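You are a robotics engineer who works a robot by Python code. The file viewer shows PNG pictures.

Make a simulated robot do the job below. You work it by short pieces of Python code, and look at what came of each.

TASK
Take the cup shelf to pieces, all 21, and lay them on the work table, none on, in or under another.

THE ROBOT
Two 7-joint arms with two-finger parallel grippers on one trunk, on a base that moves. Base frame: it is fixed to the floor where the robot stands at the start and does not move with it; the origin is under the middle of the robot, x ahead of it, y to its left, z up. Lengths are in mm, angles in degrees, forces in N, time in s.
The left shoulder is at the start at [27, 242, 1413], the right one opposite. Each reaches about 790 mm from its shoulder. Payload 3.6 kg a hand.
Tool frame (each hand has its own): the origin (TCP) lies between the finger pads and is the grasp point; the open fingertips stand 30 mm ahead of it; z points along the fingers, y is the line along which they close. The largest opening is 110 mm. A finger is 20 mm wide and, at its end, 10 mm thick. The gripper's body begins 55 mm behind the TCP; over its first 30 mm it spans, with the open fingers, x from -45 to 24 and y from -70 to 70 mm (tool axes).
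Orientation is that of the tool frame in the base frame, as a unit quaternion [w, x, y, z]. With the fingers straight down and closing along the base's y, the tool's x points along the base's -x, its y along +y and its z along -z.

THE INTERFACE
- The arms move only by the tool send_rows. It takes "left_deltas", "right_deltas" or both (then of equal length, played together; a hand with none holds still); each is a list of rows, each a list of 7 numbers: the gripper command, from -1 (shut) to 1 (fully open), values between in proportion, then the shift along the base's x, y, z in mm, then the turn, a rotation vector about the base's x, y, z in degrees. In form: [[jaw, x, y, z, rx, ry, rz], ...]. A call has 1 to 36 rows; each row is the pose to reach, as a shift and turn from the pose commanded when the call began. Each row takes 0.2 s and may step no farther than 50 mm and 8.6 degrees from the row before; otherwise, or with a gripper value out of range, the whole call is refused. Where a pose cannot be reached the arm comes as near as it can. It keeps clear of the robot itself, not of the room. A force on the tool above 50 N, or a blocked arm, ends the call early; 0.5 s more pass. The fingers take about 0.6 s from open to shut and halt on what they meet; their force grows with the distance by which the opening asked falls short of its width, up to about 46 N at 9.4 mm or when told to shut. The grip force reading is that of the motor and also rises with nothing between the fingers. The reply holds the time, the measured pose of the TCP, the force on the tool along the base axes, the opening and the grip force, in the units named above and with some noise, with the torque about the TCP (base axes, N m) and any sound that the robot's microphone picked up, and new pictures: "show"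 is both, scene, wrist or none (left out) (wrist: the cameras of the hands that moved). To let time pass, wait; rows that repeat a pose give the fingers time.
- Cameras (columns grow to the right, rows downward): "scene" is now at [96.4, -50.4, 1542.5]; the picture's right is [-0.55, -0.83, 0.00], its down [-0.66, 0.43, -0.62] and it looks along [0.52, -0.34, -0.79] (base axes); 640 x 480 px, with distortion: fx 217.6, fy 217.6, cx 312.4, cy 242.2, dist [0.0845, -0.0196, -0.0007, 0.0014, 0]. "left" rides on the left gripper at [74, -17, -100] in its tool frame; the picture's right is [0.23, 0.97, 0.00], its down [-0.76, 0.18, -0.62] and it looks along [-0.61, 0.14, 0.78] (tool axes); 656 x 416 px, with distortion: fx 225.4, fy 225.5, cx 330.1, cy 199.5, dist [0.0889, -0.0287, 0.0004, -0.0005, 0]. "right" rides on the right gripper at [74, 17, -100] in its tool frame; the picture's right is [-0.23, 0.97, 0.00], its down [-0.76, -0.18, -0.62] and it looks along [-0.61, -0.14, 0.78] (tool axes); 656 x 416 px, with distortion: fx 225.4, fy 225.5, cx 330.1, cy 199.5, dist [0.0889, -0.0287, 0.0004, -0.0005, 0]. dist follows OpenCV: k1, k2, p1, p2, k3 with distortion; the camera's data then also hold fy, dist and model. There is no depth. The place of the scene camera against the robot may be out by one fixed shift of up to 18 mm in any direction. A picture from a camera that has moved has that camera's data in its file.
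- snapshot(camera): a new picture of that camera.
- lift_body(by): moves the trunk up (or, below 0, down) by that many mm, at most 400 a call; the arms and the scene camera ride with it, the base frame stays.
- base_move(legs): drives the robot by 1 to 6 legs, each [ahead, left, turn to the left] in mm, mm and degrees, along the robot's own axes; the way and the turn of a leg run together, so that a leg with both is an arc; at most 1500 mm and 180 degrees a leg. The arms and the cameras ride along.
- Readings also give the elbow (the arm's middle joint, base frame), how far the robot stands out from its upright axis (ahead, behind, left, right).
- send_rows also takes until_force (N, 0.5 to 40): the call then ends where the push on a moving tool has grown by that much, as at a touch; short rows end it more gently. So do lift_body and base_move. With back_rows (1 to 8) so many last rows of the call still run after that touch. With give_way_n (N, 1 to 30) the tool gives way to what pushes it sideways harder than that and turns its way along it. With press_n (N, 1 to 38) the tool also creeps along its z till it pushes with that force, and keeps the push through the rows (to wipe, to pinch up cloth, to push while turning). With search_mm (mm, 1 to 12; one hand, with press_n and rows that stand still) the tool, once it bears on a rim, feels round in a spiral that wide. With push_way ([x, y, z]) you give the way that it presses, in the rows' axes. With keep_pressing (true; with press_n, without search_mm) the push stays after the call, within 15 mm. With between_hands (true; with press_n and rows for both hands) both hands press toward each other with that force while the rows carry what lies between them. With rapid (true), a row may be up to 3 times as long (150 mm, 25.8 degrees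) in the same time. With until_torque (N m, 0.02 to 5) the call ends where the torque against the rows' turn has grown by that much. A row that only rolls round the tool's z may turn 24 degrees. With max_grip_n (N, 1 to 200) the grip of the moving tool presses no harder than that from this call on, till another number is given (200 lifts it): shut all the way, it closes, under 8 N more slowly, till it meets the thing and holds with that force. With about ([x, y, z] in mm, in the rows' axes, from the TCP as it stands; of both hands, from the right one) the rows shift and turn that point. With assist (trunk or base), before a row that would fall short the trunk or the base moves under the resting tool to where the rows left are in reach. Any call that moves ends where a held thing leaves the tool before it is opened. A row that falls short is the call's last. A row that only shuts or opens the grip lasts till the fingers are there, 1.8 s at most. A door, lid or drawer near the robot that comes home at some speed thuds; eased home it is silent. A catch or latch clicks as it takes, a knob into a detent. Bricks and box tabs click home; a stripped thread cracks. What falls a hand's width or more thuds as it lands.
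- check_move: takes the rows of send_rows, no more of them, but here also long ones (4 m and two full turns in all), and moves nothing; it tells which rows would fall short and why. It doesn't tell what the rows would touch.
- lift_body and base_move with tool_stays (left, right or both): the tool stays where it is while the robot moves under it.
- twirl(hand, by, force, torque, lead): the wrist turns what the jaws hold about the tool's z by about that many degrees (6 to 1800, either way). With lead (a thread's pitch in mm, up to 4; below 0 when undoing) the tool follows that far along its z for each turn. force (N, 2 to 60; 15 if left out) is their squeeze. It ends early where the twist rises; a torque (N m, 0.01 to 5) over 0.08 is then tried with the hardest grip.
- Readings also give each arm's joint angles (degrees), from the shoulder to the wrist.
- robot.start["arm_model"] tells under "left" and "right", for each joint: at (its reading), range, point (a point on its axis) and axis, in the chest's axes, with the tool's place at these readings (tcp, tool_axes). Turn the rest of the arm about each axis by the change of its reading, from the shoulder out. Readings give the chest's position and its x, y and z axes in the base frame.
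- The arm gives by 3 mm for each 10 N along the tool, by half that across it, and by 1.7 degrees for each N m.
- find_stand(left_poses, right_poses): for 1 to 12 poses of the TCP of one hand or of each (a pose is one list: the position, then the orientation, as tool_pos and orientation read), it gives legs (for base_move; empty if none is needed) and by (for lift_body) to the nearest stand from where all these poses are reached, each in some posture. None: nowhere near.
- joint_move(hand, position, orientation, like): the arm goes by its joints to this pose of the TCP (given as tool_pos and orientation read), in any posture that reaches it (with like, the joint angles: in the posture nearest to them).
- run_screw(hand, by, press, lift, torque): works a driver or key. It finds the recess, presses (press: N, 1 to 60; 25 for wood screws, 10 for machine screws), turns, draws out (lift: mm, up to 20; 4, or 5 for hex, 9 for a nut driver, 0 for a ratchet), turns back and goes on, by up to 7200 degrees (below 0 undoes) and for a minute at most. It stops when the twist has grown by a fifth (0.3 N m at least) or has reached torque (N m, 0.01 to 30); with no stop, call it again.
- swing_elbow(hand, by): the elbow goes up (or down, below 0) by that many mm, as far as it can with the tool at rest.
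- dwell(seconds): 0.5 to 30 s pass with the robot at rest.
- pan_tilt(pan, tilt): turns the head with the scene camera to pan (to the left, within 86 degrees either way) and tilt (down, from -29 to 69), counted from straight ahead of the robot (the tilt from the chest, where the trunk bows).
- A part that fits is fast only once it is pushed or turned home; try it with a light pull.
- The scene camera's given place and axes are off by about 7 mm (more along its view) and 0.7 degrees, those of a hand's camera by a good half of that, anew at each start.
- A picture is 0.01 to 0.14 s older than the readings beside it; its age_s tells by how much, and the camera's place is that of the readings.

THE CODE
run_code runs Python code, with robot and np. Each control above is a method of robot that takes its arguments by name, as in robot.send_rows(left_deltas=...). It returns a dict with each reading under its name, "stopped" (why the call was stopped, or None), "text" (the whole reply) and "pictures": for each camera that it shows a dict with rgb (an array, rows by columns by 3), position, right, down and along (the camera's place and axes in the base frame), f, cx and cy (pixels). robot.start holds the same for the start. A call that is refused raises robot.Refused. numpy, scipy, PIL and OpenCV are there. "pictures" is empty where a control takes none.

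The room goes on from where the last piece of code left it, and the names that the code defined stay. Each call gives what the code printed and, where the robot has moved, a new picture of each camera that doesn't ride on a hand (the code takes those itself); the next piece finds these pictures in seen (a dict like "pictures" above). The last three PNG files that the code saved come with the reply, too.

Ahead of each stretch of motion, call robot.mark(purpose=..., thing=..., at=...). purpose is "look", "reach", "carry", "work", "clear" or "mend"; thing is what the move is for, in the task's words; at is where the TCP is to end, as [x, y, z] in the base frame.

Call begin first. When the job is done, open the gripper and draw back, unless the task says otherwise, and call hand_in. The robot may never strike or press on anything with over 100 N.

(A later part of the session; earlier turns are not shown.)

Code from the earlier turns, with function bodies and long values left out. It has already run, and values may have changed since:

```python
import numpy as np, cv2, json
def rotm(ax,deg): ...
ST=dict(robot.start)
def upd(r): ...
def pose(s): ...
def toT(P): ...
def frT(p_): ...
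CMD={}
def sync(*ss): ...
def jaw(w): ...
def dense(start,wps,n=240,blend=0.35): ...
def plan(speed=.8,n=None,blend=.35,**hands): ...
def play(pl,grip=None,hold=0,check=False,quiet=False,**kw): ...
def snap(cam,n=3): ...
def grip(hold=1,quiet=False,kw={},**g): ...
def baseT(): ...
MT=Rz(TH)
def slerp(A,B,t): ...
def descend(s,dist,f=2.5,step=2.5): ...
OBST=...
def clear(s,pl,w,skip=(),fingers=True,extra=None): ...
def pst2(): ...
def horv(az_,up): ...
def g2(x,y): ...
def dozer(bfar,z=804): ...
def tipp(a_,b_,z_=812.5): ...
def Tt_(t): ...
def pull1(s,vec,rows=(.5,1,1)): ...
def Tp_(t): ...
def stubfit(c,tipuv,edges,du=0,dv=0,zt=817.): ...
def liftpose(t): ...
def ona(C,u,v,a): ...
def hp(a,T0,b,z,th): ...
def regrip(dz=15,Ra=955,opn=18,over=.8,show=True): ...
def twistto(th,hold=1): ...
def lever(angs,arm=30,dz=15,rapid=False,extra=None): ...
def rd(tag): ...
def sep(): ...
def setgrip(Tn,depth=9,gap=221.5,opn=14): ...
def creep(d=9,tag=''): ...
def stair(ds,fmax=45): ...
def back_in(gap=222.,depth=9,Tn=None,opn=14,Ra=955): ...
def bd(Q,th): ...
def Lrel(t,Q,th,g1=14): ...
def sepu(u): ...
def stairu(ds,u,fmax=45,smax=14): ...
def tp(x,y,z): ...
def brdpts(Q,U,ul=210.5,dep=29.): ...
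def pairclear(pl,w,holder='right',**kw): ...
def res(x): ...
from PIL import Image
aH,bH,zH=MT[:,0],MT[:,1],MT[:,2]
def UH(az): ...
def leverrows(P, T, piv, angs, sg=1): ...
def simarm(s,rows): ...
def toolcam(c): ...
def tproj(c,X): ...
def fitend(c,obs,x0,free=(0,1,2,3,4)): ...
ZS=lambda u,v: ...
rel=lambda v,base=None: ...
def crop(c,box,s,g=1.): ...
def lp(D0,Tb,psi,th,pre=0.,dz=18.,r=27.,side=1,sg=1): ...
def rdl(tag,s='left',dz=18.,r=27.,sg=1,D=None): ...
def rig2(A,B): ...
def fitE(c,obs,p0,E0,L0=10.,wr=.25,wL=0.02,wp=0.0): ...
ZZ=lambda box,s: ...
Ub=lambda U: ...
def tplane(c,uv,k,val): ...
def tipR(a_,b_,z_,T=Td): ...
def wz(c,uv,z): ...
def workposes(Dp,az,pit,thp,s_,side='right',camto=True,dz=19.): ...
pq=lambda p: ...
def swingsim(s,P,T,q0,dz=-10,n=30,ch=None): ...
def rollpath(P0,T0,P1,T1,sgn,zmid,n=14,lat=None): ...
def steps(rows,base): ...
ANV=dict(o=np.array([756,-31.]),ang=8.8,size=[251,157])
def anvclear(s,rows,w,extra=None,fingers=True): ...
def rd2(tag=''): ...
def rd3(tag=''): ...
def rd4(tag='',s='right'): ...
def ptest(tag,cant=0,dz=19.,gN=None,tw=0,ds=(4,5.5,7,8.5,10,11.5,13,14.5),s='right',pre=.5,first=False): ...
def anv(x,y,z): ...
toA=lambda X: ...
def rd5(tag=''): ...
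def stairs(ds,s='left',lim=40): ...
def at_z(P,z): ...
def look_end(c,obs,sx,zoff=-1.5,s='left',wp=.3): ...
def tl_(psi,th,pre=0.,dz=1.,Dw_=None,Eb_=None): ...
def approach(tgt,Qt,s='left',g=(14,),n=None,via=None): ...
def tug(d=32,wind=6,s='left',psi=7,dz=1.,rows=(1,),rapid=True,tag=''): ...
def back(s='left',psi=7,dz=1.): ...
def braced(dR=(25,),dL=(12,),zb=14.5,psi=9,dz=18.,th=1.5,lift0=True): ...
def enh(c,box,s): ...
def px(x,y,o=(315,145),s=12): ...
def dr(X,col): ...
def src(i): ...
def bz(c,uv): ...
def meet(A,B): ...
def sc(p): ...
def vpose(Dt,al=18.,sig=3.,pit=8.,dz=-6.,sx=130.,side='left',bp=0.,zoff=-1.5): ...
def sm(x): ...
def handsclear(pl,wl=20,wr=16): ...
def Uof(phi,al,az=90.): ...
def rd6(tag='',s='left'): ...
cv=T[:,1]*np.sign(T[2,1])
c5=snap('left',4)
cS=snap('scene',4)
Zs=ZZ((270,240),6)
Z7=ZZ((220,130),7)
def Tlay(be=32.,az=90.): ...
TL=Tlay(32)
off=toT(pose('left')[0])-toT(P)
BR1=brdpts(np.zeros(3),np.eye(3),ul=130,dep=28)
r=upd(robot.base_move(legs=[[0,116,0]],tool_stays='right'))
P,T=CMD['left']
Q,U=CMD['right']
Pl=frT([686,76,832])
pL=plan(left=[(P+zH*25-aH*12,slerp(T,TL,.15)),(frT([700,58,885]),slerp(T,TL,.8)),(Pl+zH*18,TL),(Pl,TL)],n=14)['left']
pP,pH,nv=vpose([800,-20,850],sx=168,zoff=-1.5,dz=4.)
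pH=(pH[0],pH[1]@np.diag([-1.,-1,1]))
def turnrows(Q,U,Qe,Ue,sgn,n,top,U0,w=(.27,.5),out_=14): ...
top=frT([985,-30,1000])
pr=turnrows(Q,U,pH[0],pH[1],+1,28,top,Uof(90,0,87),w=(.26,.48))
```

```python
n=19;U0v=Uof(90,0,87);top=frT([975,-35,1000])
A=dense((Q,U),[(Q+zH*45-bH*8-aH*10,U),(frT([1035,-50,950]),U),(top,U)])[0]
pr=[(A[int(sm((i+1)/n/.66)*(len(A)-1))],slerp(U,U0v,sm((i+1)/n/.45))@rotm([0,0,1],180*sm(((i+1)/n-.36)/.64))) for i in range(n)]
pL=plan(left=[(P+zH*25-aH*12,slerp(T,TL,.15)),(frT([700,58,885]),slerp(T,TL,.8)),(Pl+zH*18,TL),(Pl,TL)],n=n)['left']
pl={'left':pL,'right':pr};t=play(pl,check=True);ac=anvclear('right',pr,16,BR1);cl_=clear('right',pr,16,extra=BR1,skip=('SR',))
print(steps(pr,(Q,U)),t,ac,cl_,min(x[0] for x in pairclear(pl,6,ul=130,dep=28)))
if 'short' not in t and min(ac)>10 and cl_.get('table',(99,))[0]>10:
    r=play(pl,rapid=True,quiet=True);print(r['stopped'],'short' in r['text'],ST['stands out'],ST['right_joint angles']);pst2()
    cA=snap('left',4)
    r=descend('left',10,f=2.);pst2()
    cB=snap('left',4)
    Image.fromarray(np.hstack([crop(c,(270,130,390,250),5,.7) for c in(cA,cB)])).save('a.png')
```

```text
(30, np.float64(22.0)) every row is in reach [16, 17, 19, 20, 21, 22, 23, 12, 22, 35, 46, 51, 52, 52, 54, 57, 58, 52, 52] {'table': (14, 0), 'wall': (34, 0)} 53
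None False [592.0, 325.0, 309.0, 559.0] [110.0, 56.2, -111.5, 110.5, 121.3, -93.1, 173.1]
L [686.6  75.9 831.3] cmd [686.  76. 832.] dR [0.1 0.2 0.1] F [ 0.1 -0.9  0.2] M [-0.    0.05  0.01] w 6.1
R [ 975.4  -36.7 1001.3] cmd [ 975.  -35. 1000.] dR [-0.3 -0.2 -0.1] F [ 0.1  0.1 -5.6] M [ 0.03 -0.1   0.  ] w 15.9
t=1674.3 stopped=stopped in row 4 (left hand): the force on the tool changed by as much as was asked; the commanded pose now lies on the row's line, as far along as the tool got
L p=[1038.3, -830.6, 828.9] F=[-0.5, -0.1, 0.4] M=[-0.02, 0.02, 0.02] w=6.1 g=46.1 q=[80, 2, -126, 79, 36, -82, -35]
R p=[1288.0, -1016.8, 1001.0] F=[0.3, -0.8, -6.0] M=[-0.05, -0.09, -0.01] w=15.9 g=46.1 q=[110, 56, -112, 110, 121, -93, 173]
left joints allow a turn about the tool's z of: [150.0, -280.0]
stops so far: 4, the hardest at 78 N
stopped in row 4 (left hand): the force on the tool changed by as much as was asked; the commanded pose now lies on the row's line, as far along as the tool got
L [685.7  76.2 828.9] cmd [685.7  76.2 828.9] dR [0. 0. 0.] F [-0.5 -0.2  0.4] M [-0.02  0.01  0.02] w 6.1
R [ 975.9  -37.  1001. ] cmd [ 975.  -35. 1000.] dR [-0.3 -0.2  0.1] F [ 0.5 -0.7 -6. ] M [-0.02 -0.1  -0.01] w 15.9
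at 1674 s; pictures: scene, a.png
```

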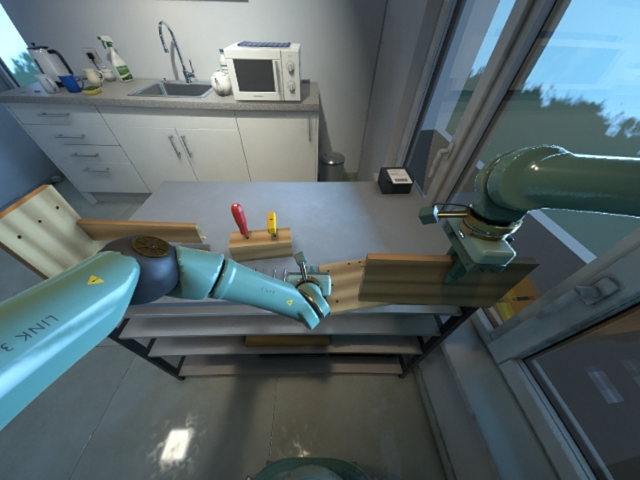

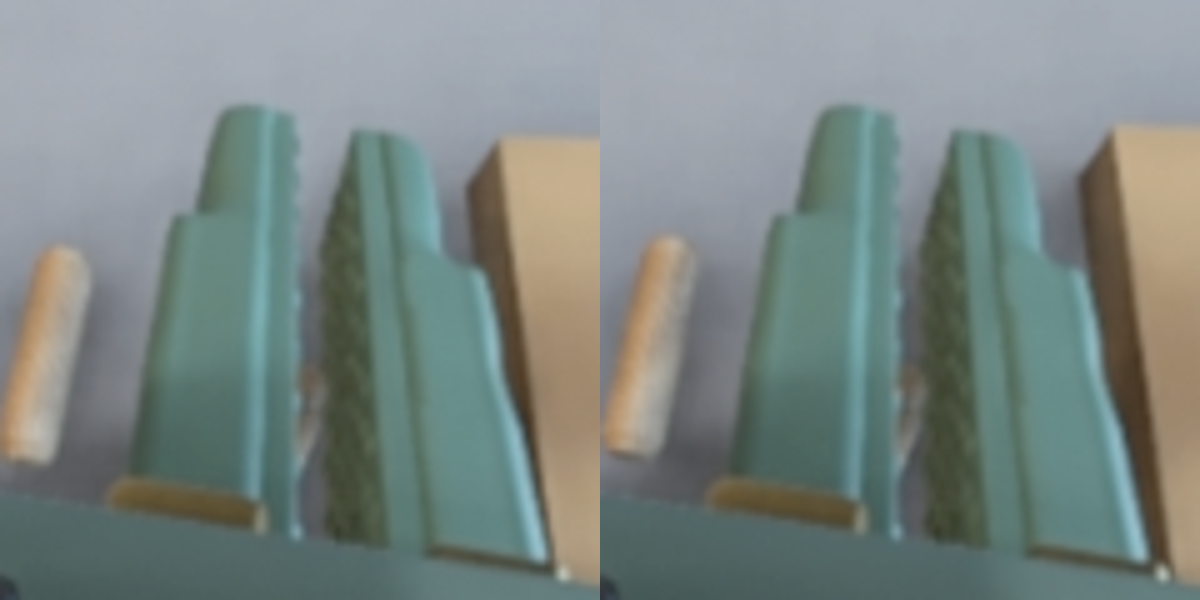

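```python
P,T=CMD['left']
robot.mark(purpose='clear',thing='dowel',at=(P+zH*30).round().tolist())
r=play({'left':[(P-zH*.8,T),(P-zH*.8,T),(P-zH*.8,T),(P+zH*3,T),(P+zH*14-bH*4,T),(P+zH*26-bH*14,T)]},grip={'left':[jaw(10),jaw(12),jaw(13),jaw(16),jaw(18),jaw(18)]},quiet=True);pst2()
cB=snap('left',4)
Image.fromarray(crop(cB,(200,90,460,260),4,.7)).save('a.png')
```

```text
L [684.2  62.5 853.2] cmd [685.7  62.2 854.9] dR [-0.2 -0.3 -0.1] F [ 0.3 -0.3  0.8] M [-0.01  0.02 -0.04] w 18.1
R [ 975.8  -36.9 1001. ] cmd [ 975.  -35. 1000.] dR [-0.3 -0.2  0.1] F [ 0.1 -0.2 -5.9] M [-0.01 -0.12 -0.01] w 15.9
at 1677 s; pictures: scene, a.png
```

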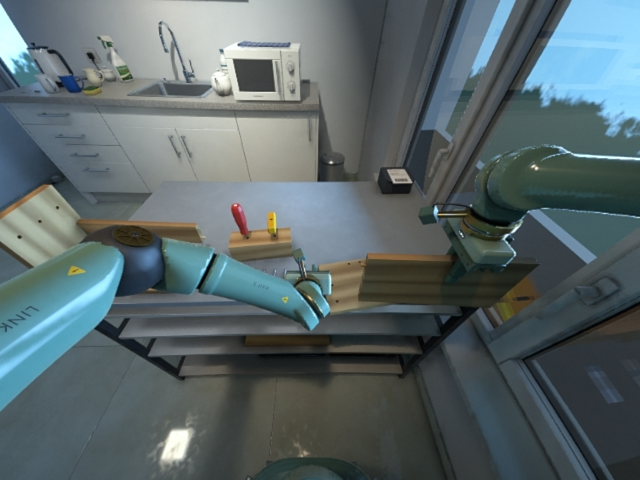

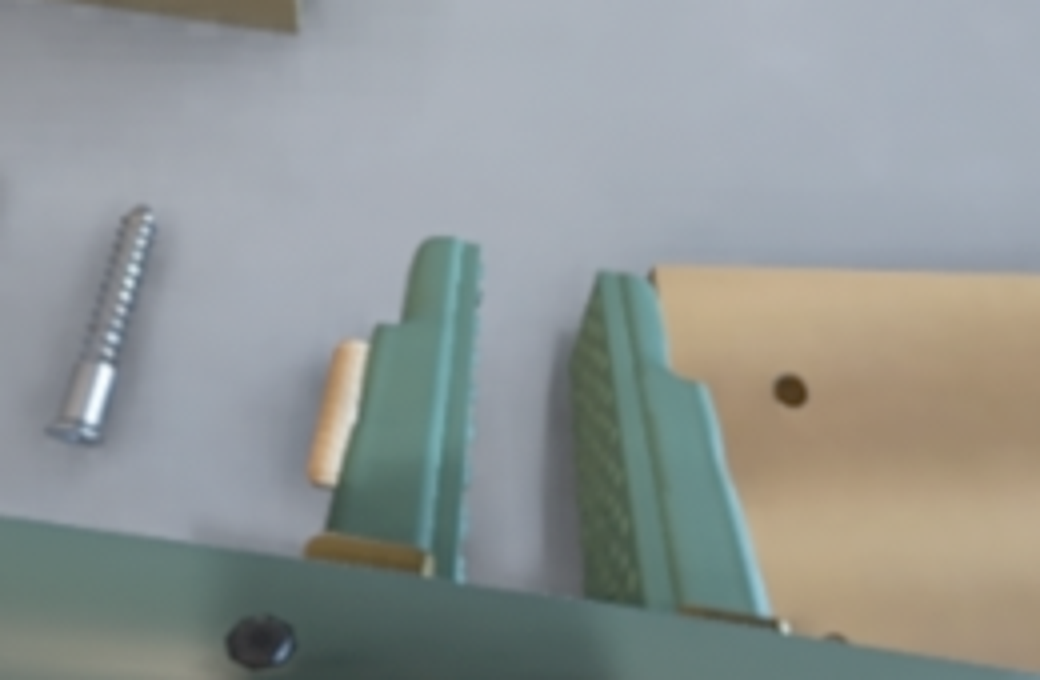

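```python
print([l for l in r['text'].split('\n') if not l.startswith(('left','right','chest','head','trunk','robot','stands'))])
cS=snap('scene',4);cR=snap('right',4);cB=snap('left',4)
Image.fromarray(crop(cS,(160,240,480,480),4,.7)).save('a.png');Image.fromarray(crop(cR,(0,0,656,416),2,.7)).save('b.png');Image.fromarray(crop(cB,(0,0,656,416),2,.7)).save('c.png')
Z4=ZZ((200,90),4);print(wz(cB,Z4(352,345),805).round(1),wz(cB,Z4(322,480),805).round(1))
```

```text
['clock: 1676.8', 'stops so far: 4, the hardest at 78 N']
[656.9  90.5 805. ] [656.4  62.  805. ]
at 1677 s; pictures: a.png, b.png, c.png
```

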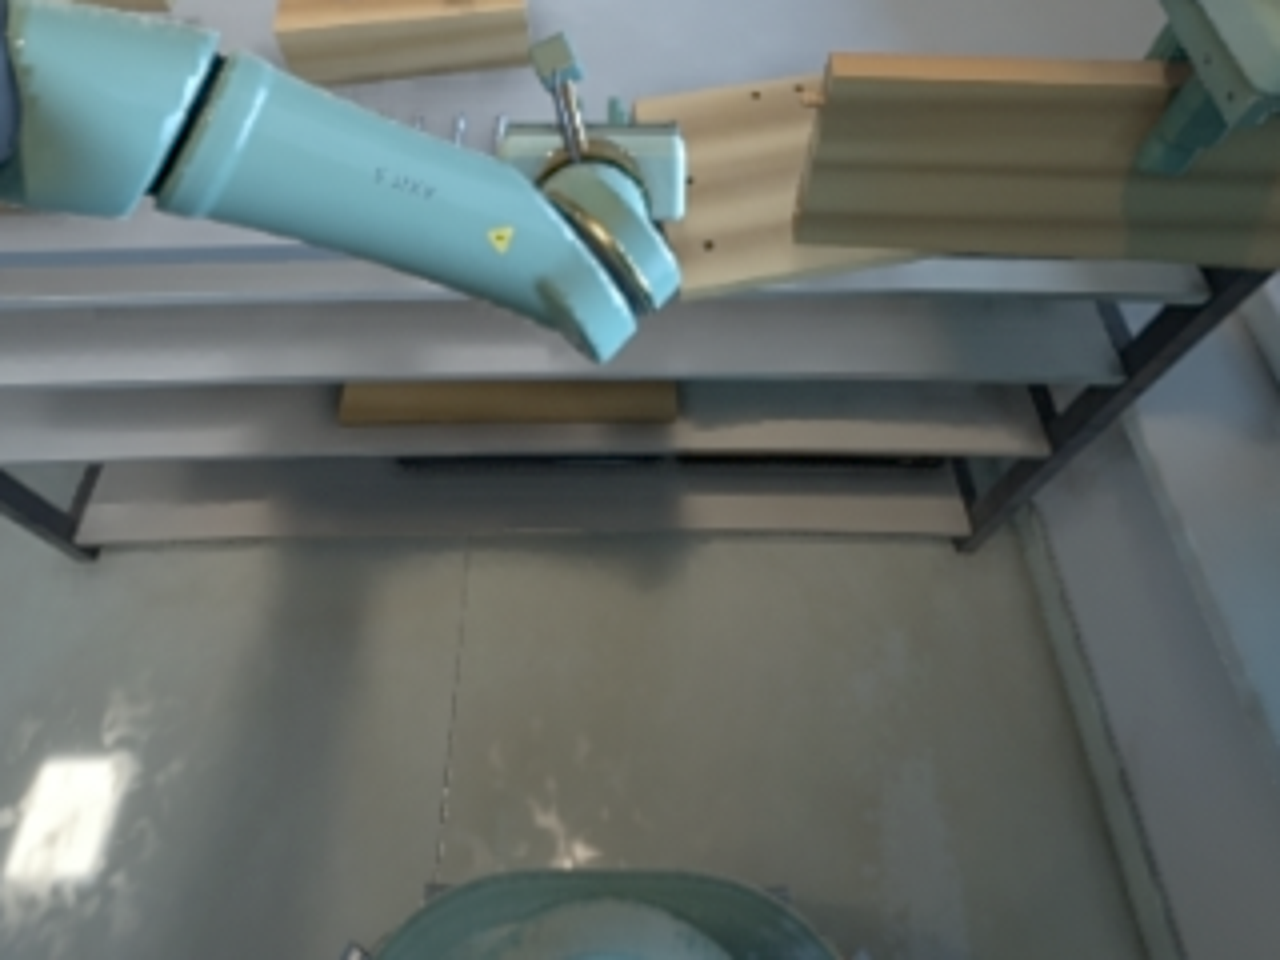

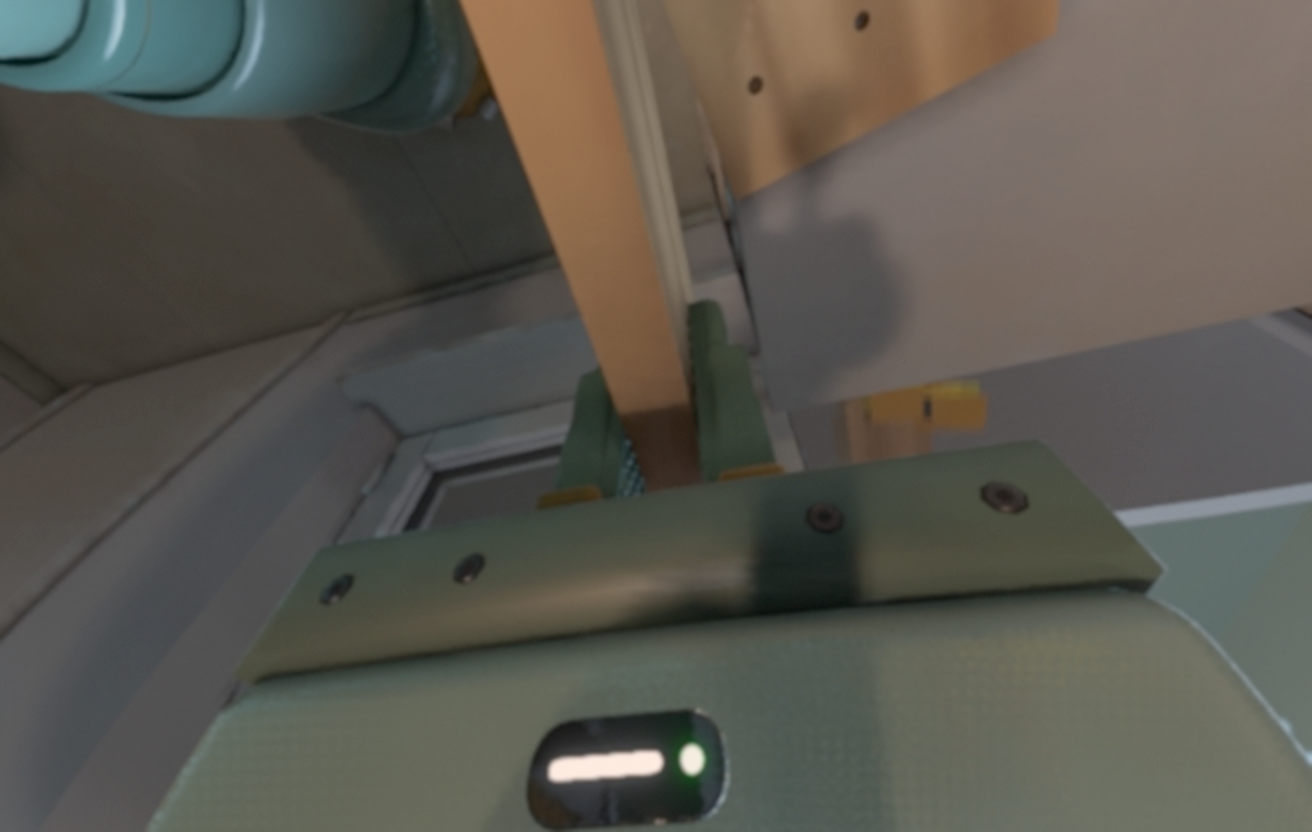

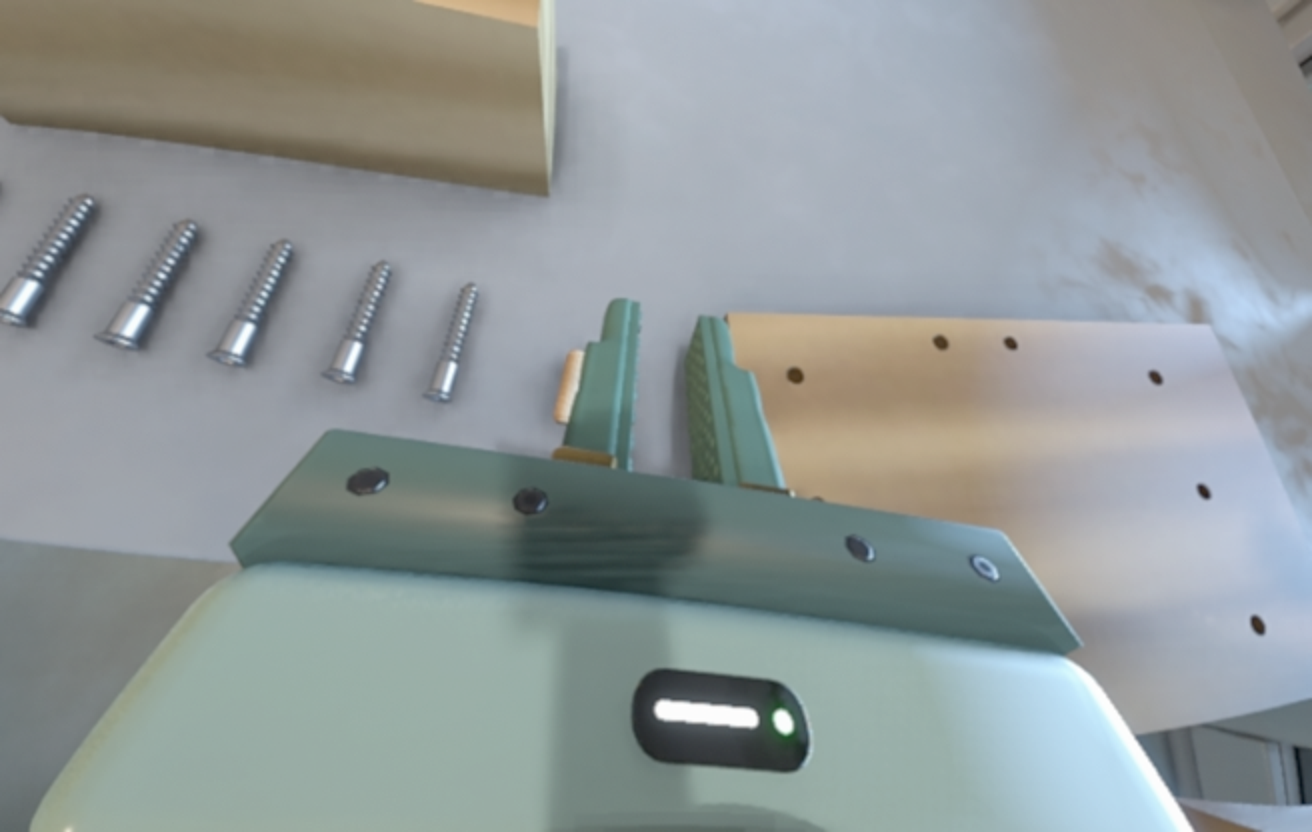

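```python
P,T=CMD['left'];Q,U=CMD['right']
Tw=pP[1]
Pa=frT([800,-74,824]);Pb=frT([800,-28.5,824])
pL=plan(left=[(frT([695,15,880]),slerp(T,Tw,.2)),(frT([760,-70,865]),slerp(T,Tw,.8)),(Pa+zH*2,Tw),(Pa+bH*8,Tw)],n=15)['left']
pL2=[(Pa+bH*8+(Pb-Pa-bH*8)*t,Tw) for t in(.15,.35,.55,.75,.92,1)]
pl={'left':pL+pL2};t=play(pl,check=True)
pc=min(x[0] for x in pairclear({'left':pl['left'],'right':[CMD['right']]*21},6,ul=130,dep=28))
print(steps(pL,(P,T)),t,anvclear('left',pL,6),clear('left',pl['left'],6,skip=('SR',)),pc)
if 'short' not in t and pc>12 and min(anvclear('left',pL,6))>=3:
    robot.mark(purpose='work',thing='right side panel',at=Pb.round().tolist())
    r=play(pl,grip={'left':[jaw(16),jaw(12),jaw(8),jaw(6)]},quiet=True);print(r['stopped'],'short' in r['text']);pst2()
    cB=snap('left',4);cS=snap('scene',5);cR=snap('right',3)
    Image.fromarray(crop(cS,(220,230,440,340),6,.7)).save('a.png');Image.fromarray(crop(cB,(130,0,460,260),4,.7)).save('b.png')
```

```text
(21, np.float64(6.4)) every row is in reach [25, 29, 37, 44, 44, 39, 34, 30, 28, 27, 23, 14, 10, 9, 3] {'table': (5, 20), 'dowel1': (27, 0)} 25
None False
L [800.6 -27.6 823.2] cmd [800.  -28.5 824. ] dR [ 0.2  0.1 -0.2] F [-0.4 -0.4  0.3] M [-0.03  0.02 -0.02] w 7.8
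R [ 975.9  -37.1 1001.1] cmd [ 975.  -35. 1000.] dR [-0.3 -0.2  0.1] F [ 0.4 -1.  -5.6] M [ 0.01 -0.13 -0.02] w 15.9
at 1681 s; pictures: scene, a.png, b.png
```

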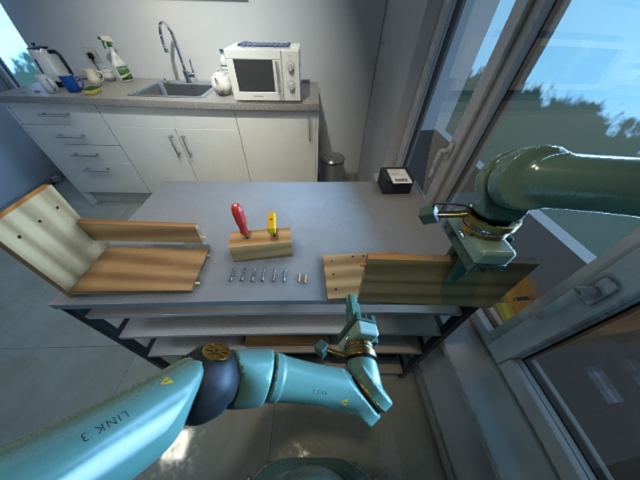

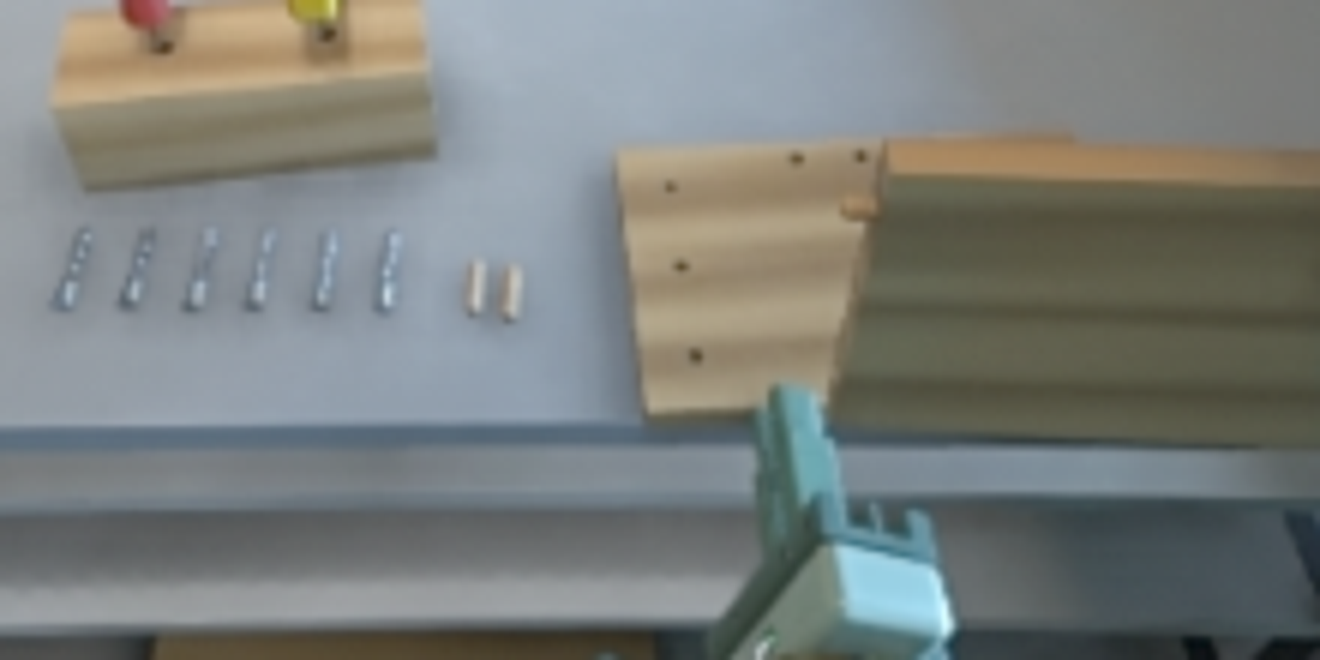

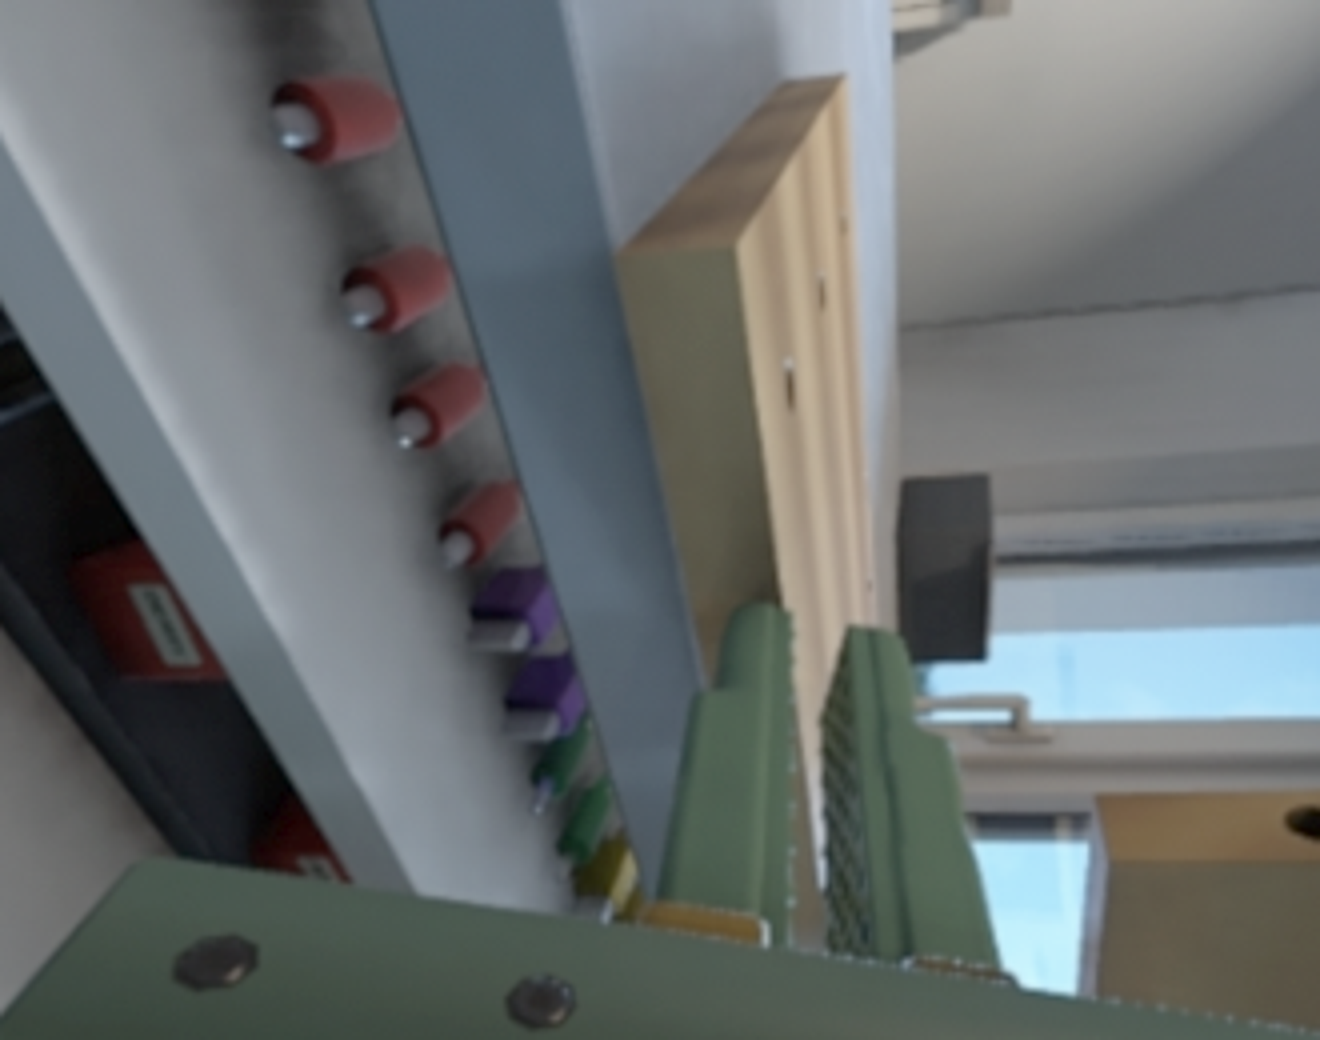

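```python
Z4=ZZ((130,0),4);Zs=ZZ((220,230),6)
print([wz(cB,Z4(*q),817).round(1).tolist() for q in[(738,247),(778,600)]],[(wz(cS,Zs(*q),817)+[6.5,6,0]).round(1).tolist() for q in[(645,412),(616,152),(1072,136)]])
ANV['o']=np.array([748.,1.]);ANV['ang']=2.;OBST['dowel1']=([650,52,801],[682,92,809])
P,T=CMD['left'];Q,U=CMD['right']
pP,pH,nv=vpose([810,-18,850],sx=168,zoff=-1.5,dz=2.,sig=5);pH=(pH[0],pH[1]@np.diag([-1.,-1,1]));Pp=pP[0]+nv*17
n=13
pr=plan(right=[(frT([978,-48,945]),slerp(U,pH[1],.2)),(pH[0]+zH*50-bH*14+aH*4,slerp(U,pH[1],.9)),pH],n=n-1)['right'];pr+=pr[-1:]
pL=plan(left=[(P-bH*22+zH*4-aH*10,T),(Pp+nv*42-bH*22,pP[1]),(Pp+nv*20-bH*2,pP[1]),(Pp,pP[1])],n=n)['left']
pl={'left':pL,'right':pr};t=play(pl,check=True);ac=anvclear('right',pr,16,BR1);cl_=clear('right',pr,16,extra=BR1,skip=('SR',));pc=[x[0] for x in pairclear(pl,20,ul=130,dep=28)]
print(steps(pr,(Q,U)),t,ac,cl_,pc,anvclear('left',pL,14),handsclear(pl))
for q,e,el in simarm('right',pr)[2::3]: print(q.round(),np.round(e,1),el.round())
if 'short' not in t and min(ac)>=7 and min(pc)>=6:
    robot.mark(purpose='reach',thing='dowel in the upper board',at=Pp.round().tolist())
    r=play(pl,grip={'left':[jaw(6),jaw(6),jaw(8),jaw(12),jaw(16),jaw(20)]},hold=1,quiet=True);print(r['stopped'],'short' in r['text'],ST['stands out'],ST['right_joint angles'],ST['left_joint angles']);pst2()
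    cL=snap('left',6);Image.fromarray(crop(cL,(170,140,370,250),7,.55)).save('a.png')
    Pm,Tm=cL['tool'];Qm,Um=pose('right');pk=Tm.T@(Qm+Um@np.array([168,0,-1.5])-Pm);E0=Tm.T@Um;print(pk.round(1))
    for x in([0,0,0],[11,0,0],[0,0,51]): print(x,((tproj(cL,np.array([pk+E0@np.array(x,float)]))[0]+.5-[170,140])*7).round())
```

```text
[[739.6, 8.4, 817.0], [788.3, 5.0, 817.0]] [[737.1, -0.8, 817.0], [728.7, 157.0, 817.0], [978.2, 170.5, 817.0]]
(22, np.float64(2.8)) every row is in reach [53, 45, 36, 32, 30, 28, 27, 25, 21, 16, 12, 11, 11] {'table': (8, 11)} [15, 5, 2, 1, 11, 17, 30, 37, 31, 25, 18, 12, 10] [4, 11, 20, 22, 20, 21, 26, 31, 29, 25, 22, 19, 19] [152, 148, 145, 145, 147, 145, 140, 139, 129, 115, 104, 98, 96]
[ 107.   58. -116.  112.  114.  -83.  169.] 0.0 [1185. -235. 1240.]
[  97.   59. -115.  108.  107.  -69.  160.] 0.0 [1189. -240. 1205.]
[  85.   57. -113.   99.  106.  -55.  147.] 0.0 [1182. -237. 1169.]
[  80.   53. -112.   91.  108.  -50.  140.] 0.0 [1168. -226. 1146.]
at 1681 s; pictures: scene
```

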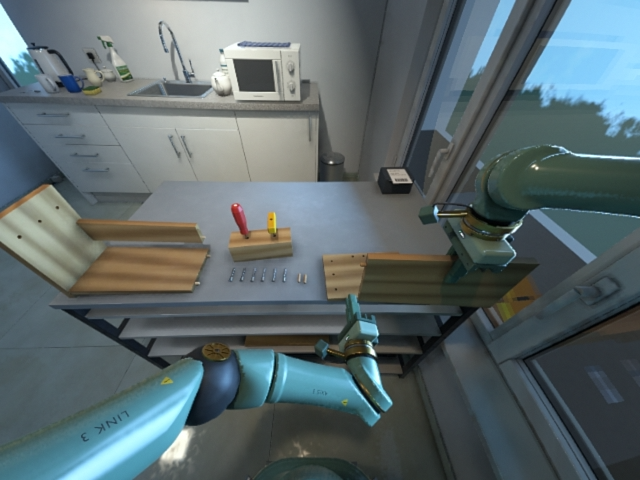

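```python
ANV['o']=np.array([741.,1.]);ANV['ang']=2.5
pr=plan(right=[(frT([980,-42,945]),slerp(U,pH[1],.2)),(pH[0]+zH*50-bH*10+aH*4,slerp(U,pH[1],.9)),pH],n=12)['right'];pr=[(Q,U)]*2+pr+pr[-1:]
pL=plan(left=[(P-bH*9+zH*4-aH*8,T),(Pp+nv*50-bH*8-zH*12,pP[1]),(Pp+nv*45,pP[1])],n=7)['left']
sv=CMD['left'];CMD['left']=pL[-1];pL2=plan(left=[(Pp,pP[1])],n=8)['left'];CMD['left']=sv;pL=pL+pL2
pl={'left':pL,'right':pr};t=play(pl,check=True);ac=anvclear('right',pr,16,BR1);cl_=clear('right',pr,16,extra=BR1,skip=('SR',));pc=[x[0] for x in pairclear(pl,20,ul=130,dep=28)]
print(steps(pr,(Q,U)),t,ac,cl_,pc,anvclear('left',pL,10))
if 'short' not in t and min(ac)>=7 and min(pc)>=6:
    robot.mark(purpose='reach',thing='dowel in the upper board',at=Pp.round().tolist())
    r=play(pl,grip={'left':[jaw(7),jaw(7),jaw(8),jaw(10),jaw(14),jaw(18),jaw(20)]},quiet=True);print(r['stopped'],'short' in r['text'],ST['stands out'],ST['right_joint angles'],ST['left_joint angles']);pst2()
    cL=snap('left',6);Image.fromarray(crop(cL,(170,140,370,250),7,.55)).save('a.png')
    Pm,Tm=cL['tool'];Qm,Um=pose('right');pk=Tm.T@(Qm+Um@np.array([168,0,-1.5])-Pm);E0=Tm.T@Um;print(pk.round(1))
    for x in([0,0,0],[11,0,0],[0,0,51]): print(x,((tproj(cL,np.array([pk+E0@np.array(x,float)]))[0]+.5-[170,140])*7).round())
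```

```text
(21, np.float64(2.8)) every row is in reach [57, 57, 53, 45, 33, 27, 25, 24, 23, 21, 19, 15, 13, 12, 12] {'table': (8, 13)} [18, 17, 18, 25, 41, 38, 34, 34, 34, 30, 22, 18, 16, 12, 10] [6, 10, 7, 12, 21, 30, 32, 32, 30, 29, 27, 25, 23, 21, 20]
None False [510.0, 325.0, 300.0, 549.0] [77.7, 53.5, -108.3, 90.8, 107.2, -52.7, 141.3] [54.0, -5.9, -109.2, 74.4, 3.4, -109.8, 37.9]
L [783.4 -17.6 858.3] cmd [784.3 -17.7 858.6] dR [ 0.   0.  -0.1] F [ 1.   0.2 -0.3] M [-0.02 -0.01  0.  ] w 19.6
R [970.4 -32.9 798.5] cmd [968.7 -31.9 796.7] dR [-0.6 -0.  -0.2] F [ 1.3  0.1 -5.3] M [-0.01 -0.2  -0.04] w 15.9
[-28.9   2.6   1.7]
[0, 0, 0] [1069.  613.]
[11, 0, 0] [1093.  530.]
[0, 0, 51] [535. 480.]
at 1685 s; pictures: scene, a.png
```

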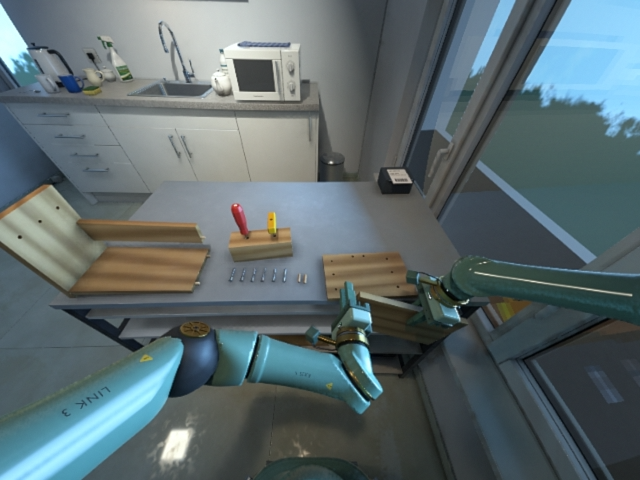

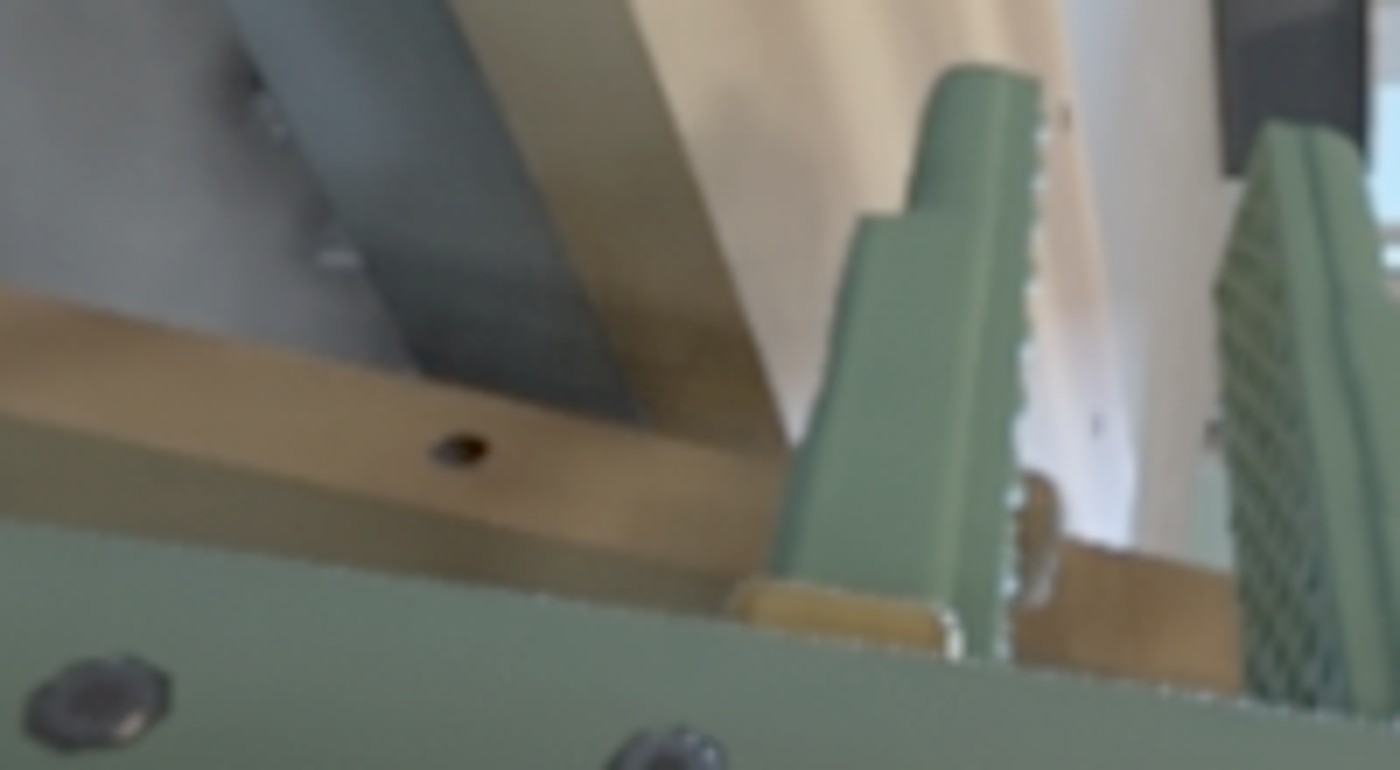

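```python
Z7=ZZ((170,140),7)
obs=[(('tip',0,0,0),Z7(1027,496)),([0,0,0],Z7(1006,582)),([0,0,51],Z7(460,449))]
p_,E_,L_=fitE(cL,obs,pk,E0,L0=11,wL=1.,wp=.15,wr=.4)
# board edges on the end face
for nm,q in[('far',(0,288)),('far',(420,377)),('far',(785,460)),('far',(1230,570)),('near',(0,415)),('near',(700,575))]:
    X=tplane(cL,Z7(*q),0,p_[0]);print(nm,(E_.T@(X-p_)).round(1))
print([wz(cL,Z7(*q),817).round(1).tolist() for q in[(632,0),(788,450)]],[wz(cL,Z7(*q),801).round(1).tolist() for q in[(450,0),(648,425)]])
print('foot',toT(Pm+Tm@p_).round(1),'back edge',toT(Pm+Tm@(p_+E_@[0,8,30])).round(1), 'in holder',(Um.T@(Pm+Tm@p_-Qm)).round(1))
```

```text
p [-26.6  -3.8   2.1] rot [ 0.3 -0.  -0. ] L 11.0 res [ 0.   0.  -0.   0.   0.1 -0. ]
far [ 0.3  6.  94.9]
far [ 0.2  7.8 58.4]
far [ 0.1  8.9 23.7]
far [ -0.    9.2 -21.1]
near [ 0.2 -9.  85. ]
near [ 0.1 -8.3 26.2]
[[758.9, 3.7, 817.0], [812.2, 4.2, 817.0]] [[758.2, 3.1, 801.0], [810.2, 5.9, 801.0]]
foot [807.5 -18.2 846.2] back edge [799.   -9.8 817.5] in holder [170.3  -0.4   4.9]
at 1685 s; pictures: none, as the robot has not moved
```

```python
BIAS={s:np.array(ST[s+'_force']) for s in('left','right')}
def pinch_in(p_,sh,yaw=0.,dz=0.,s='left',pre=(1.5,1.)):
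    """slide the open fingers over the stub up to the end face and shut; p_: stub foot in the tool frame; sh: common shift"""
    o='right' if s=='left' else 'left';P,T=CMD[s];Q,U=CMD[o];D=P+T@p_;Rm=rotm(zH,yaw)
    T1=Rm@T;U1=Rm@U;n_=T1[:,0];Pz=D+sh+T1@np.array([10,0,-dz]);Qz=D+sh+Rm@(Q-D)
    f=[.15,.5,.85,1];ax=(Pz-P)@n_;lat=(Pz-P)-n_*ax
    r=play({s:[(P+lat*min(1,t*2.2)+n_*(ax-pre[0])*t,slerp(T,T1,t)) for t in f],o:[(Q+(Qz+n_*pre[1]-Q)*min(1,t*1.6),slerp(U,U1,t)) for t in f]},grip={s:[jaw(18),jaw(15),jaw(13),jaw(12)]},quiet=True)
    if r['stopped'] or 'short' in r['text']: print(r['stopped'],r['text']);return None
    r=grip(quiet=True,**{s:-1});rd6('shut',s);return r
def brace(s='left',zc=834.8,depth=16.5,out=8.3):
    o='right' if s=='left' else 'left';P,T=CMD[s];Q,U=CMD[o];n_=T[:,0];c_=T[:,1]*np.sign(T[2,1]);e=n_-zH*n_[2];e/=np.linalg.norm(e)
    gap=pose(s)[0][2]-zc;Fn=((np.array(ST[s+'_force'])-BIAS[s])@n_-(np.array(ST[o+'_force'])-BIAS[o])@n_)/2
    Hc=((np.array(ST[o+'_force'])-BIAS[o])@c_-(np.array(ST[s+'_force'])-BIAS[s])@c_)/2
    dp=(Fn-6.2)/2.8;zq=gap-1.7+(2.7-Hc)*.7
    rl=[(P-zH*d+e*x,T) for d,x in[(gap*.45,0),(gap,0),(gap+depth*.3,1.5),(gap+depth*.7,(out+dp)*.65),(gap+depth,out+dp)]]
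    rr=[(Q-zH*d-n_*x,U) for d,x in[(gap*.45,0),(min(gap,zq),0),(zq,0),(zq,(4.5+dp)*.5),(zq,4.5+dp)]]
    r=play({s:rl,o:rr},quiet=True);print(r['stopped'],'short' in r['text'],'gap %.1f Fn %.1f Hc %.1f'%(gap,Fn,Hc));rd6('press',s);return r
robot.mark(purpose='reach',thing='dowel in the upper board',at=(CMD['left'][0]-nv*17).round().tolist())
r=pinch_in(p_,bH*7-zH*1,yaw=-1.7,dz=0.)
if r and 5.4<ST['left_gripper_width']<6.8:
    robot.mark(purpose='work',thing='dowel in the upper board',at=(CMD['left'][0]-zH*12).round().tolist())
    r=brace()
c1=snap('left',4);Image.fromarray(crop(c1,(220,130,380,240),8,.6)).save('a.png')
```

```text
shut t 1686.5 |P| 5.1 |H| 8.0 P(n,c,t) [6.  0.1 0.7] Ptab [-4.6  1.5  1.5] H(n,c,t) [-3.1 -0.7 -1.8] MH [ 0.    0.19 -0.13] MP [ 0.03 -0.02 -0.08] p [798.9 -10.3 846.1] sep 178.7 w 6.0 15.9
None False gap 11.3 Fn 4.5 Hc -0.4
press t 1687.9 |P| 33.8 |H| 9.5 P(n,c,t) [ 2.6 33.6 -3.4] Ptab [ 9.1  0.5 32.6] H(n,c,t) [ 5.4 -4.4  0.9] MH [-0.11 -0.21 -0.7 ] MP [-0.84  0.14 -0.31] p [798.2 -11.1 834.3] sep 179.9 w 5.9 15.9
at 1688 s; pictures: scene, a.png
```

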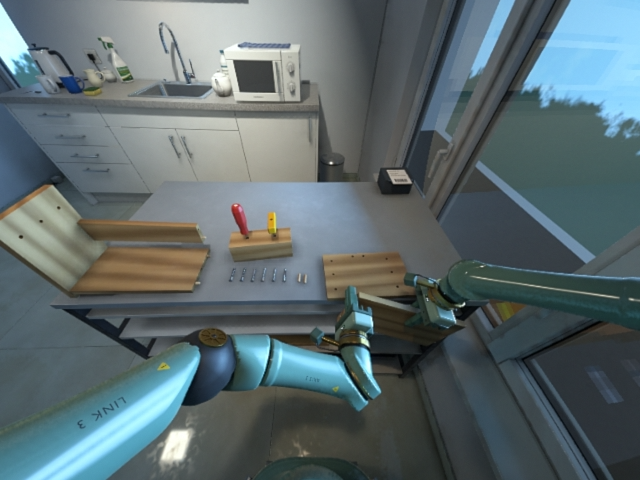

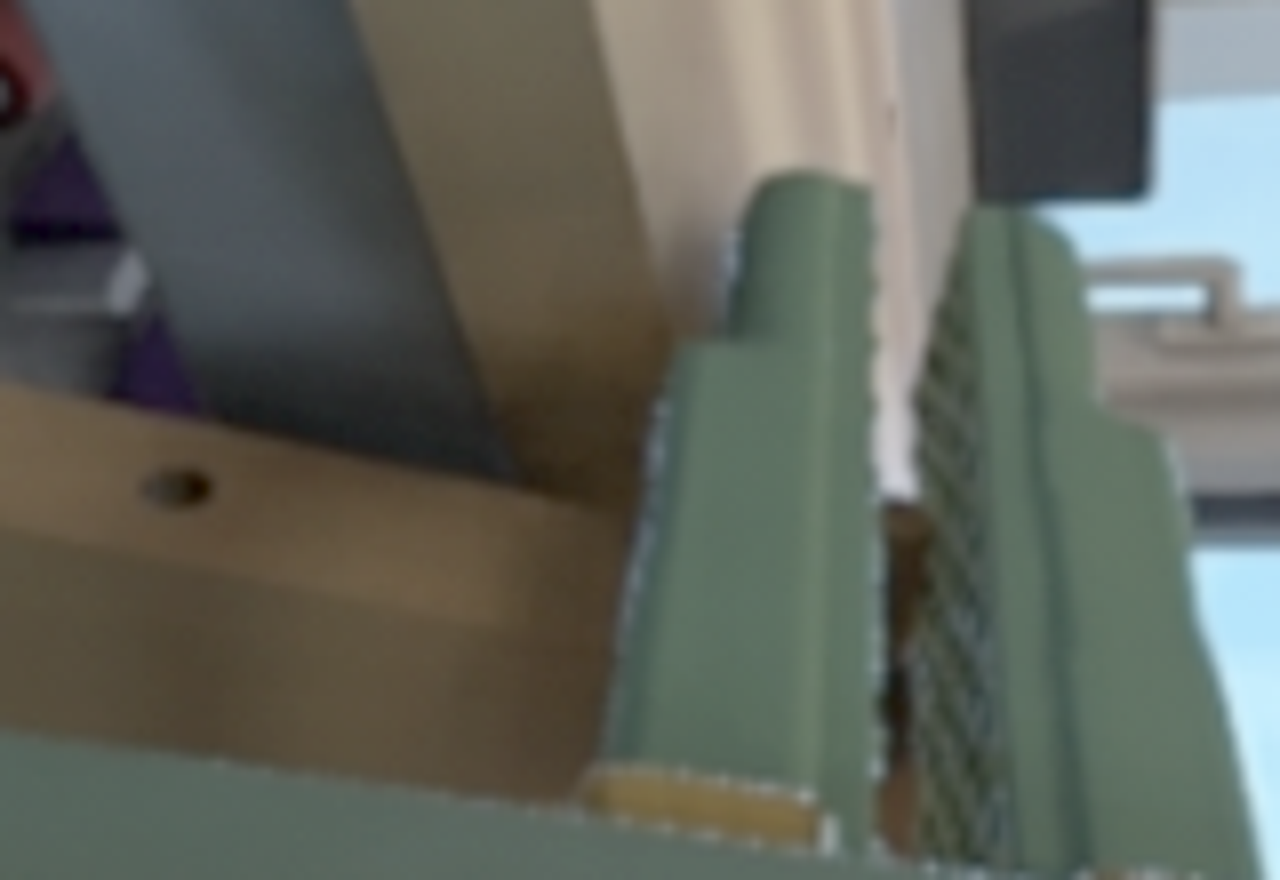

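```python
P,T=CMD['left'];Q,U=CMD['right'];nv=T[:,0].copy();cv=T[:,1]*np.sign(T[2,1])
r=play({'left':[(P-zH*7.6*t-aH*1.3*t,T) for t in(.6,1)],'right':[(Q-nv*14.5*t-cv*9*t,U) for t in(.5,1)]},quiet=True);print(r['stopped'],'short' in r['text']);rd6('B')
c2=snap('left',4)
Image.fromarray(np.vstack([crop(c,(220,170,380,235),8,.6) for c in(c1,c2)])).save('a.png')
```

```text
None False
B t 1688.7 |P| 49.5 |H| 25.6 P(n,c,t) [ 0.4 49.3 -3.4] Ptab [16.2  1.9 46.7] H(n,c,t) [28.2  1.  -0.4] MH [-0.04 -0.01  0.07] MP [-1.47  0.71 -0.07] p [798.3 -10.8 831.3] sep 180.0 w 5.7 15.9
at 1689 s; pictures: scene, a.png
```

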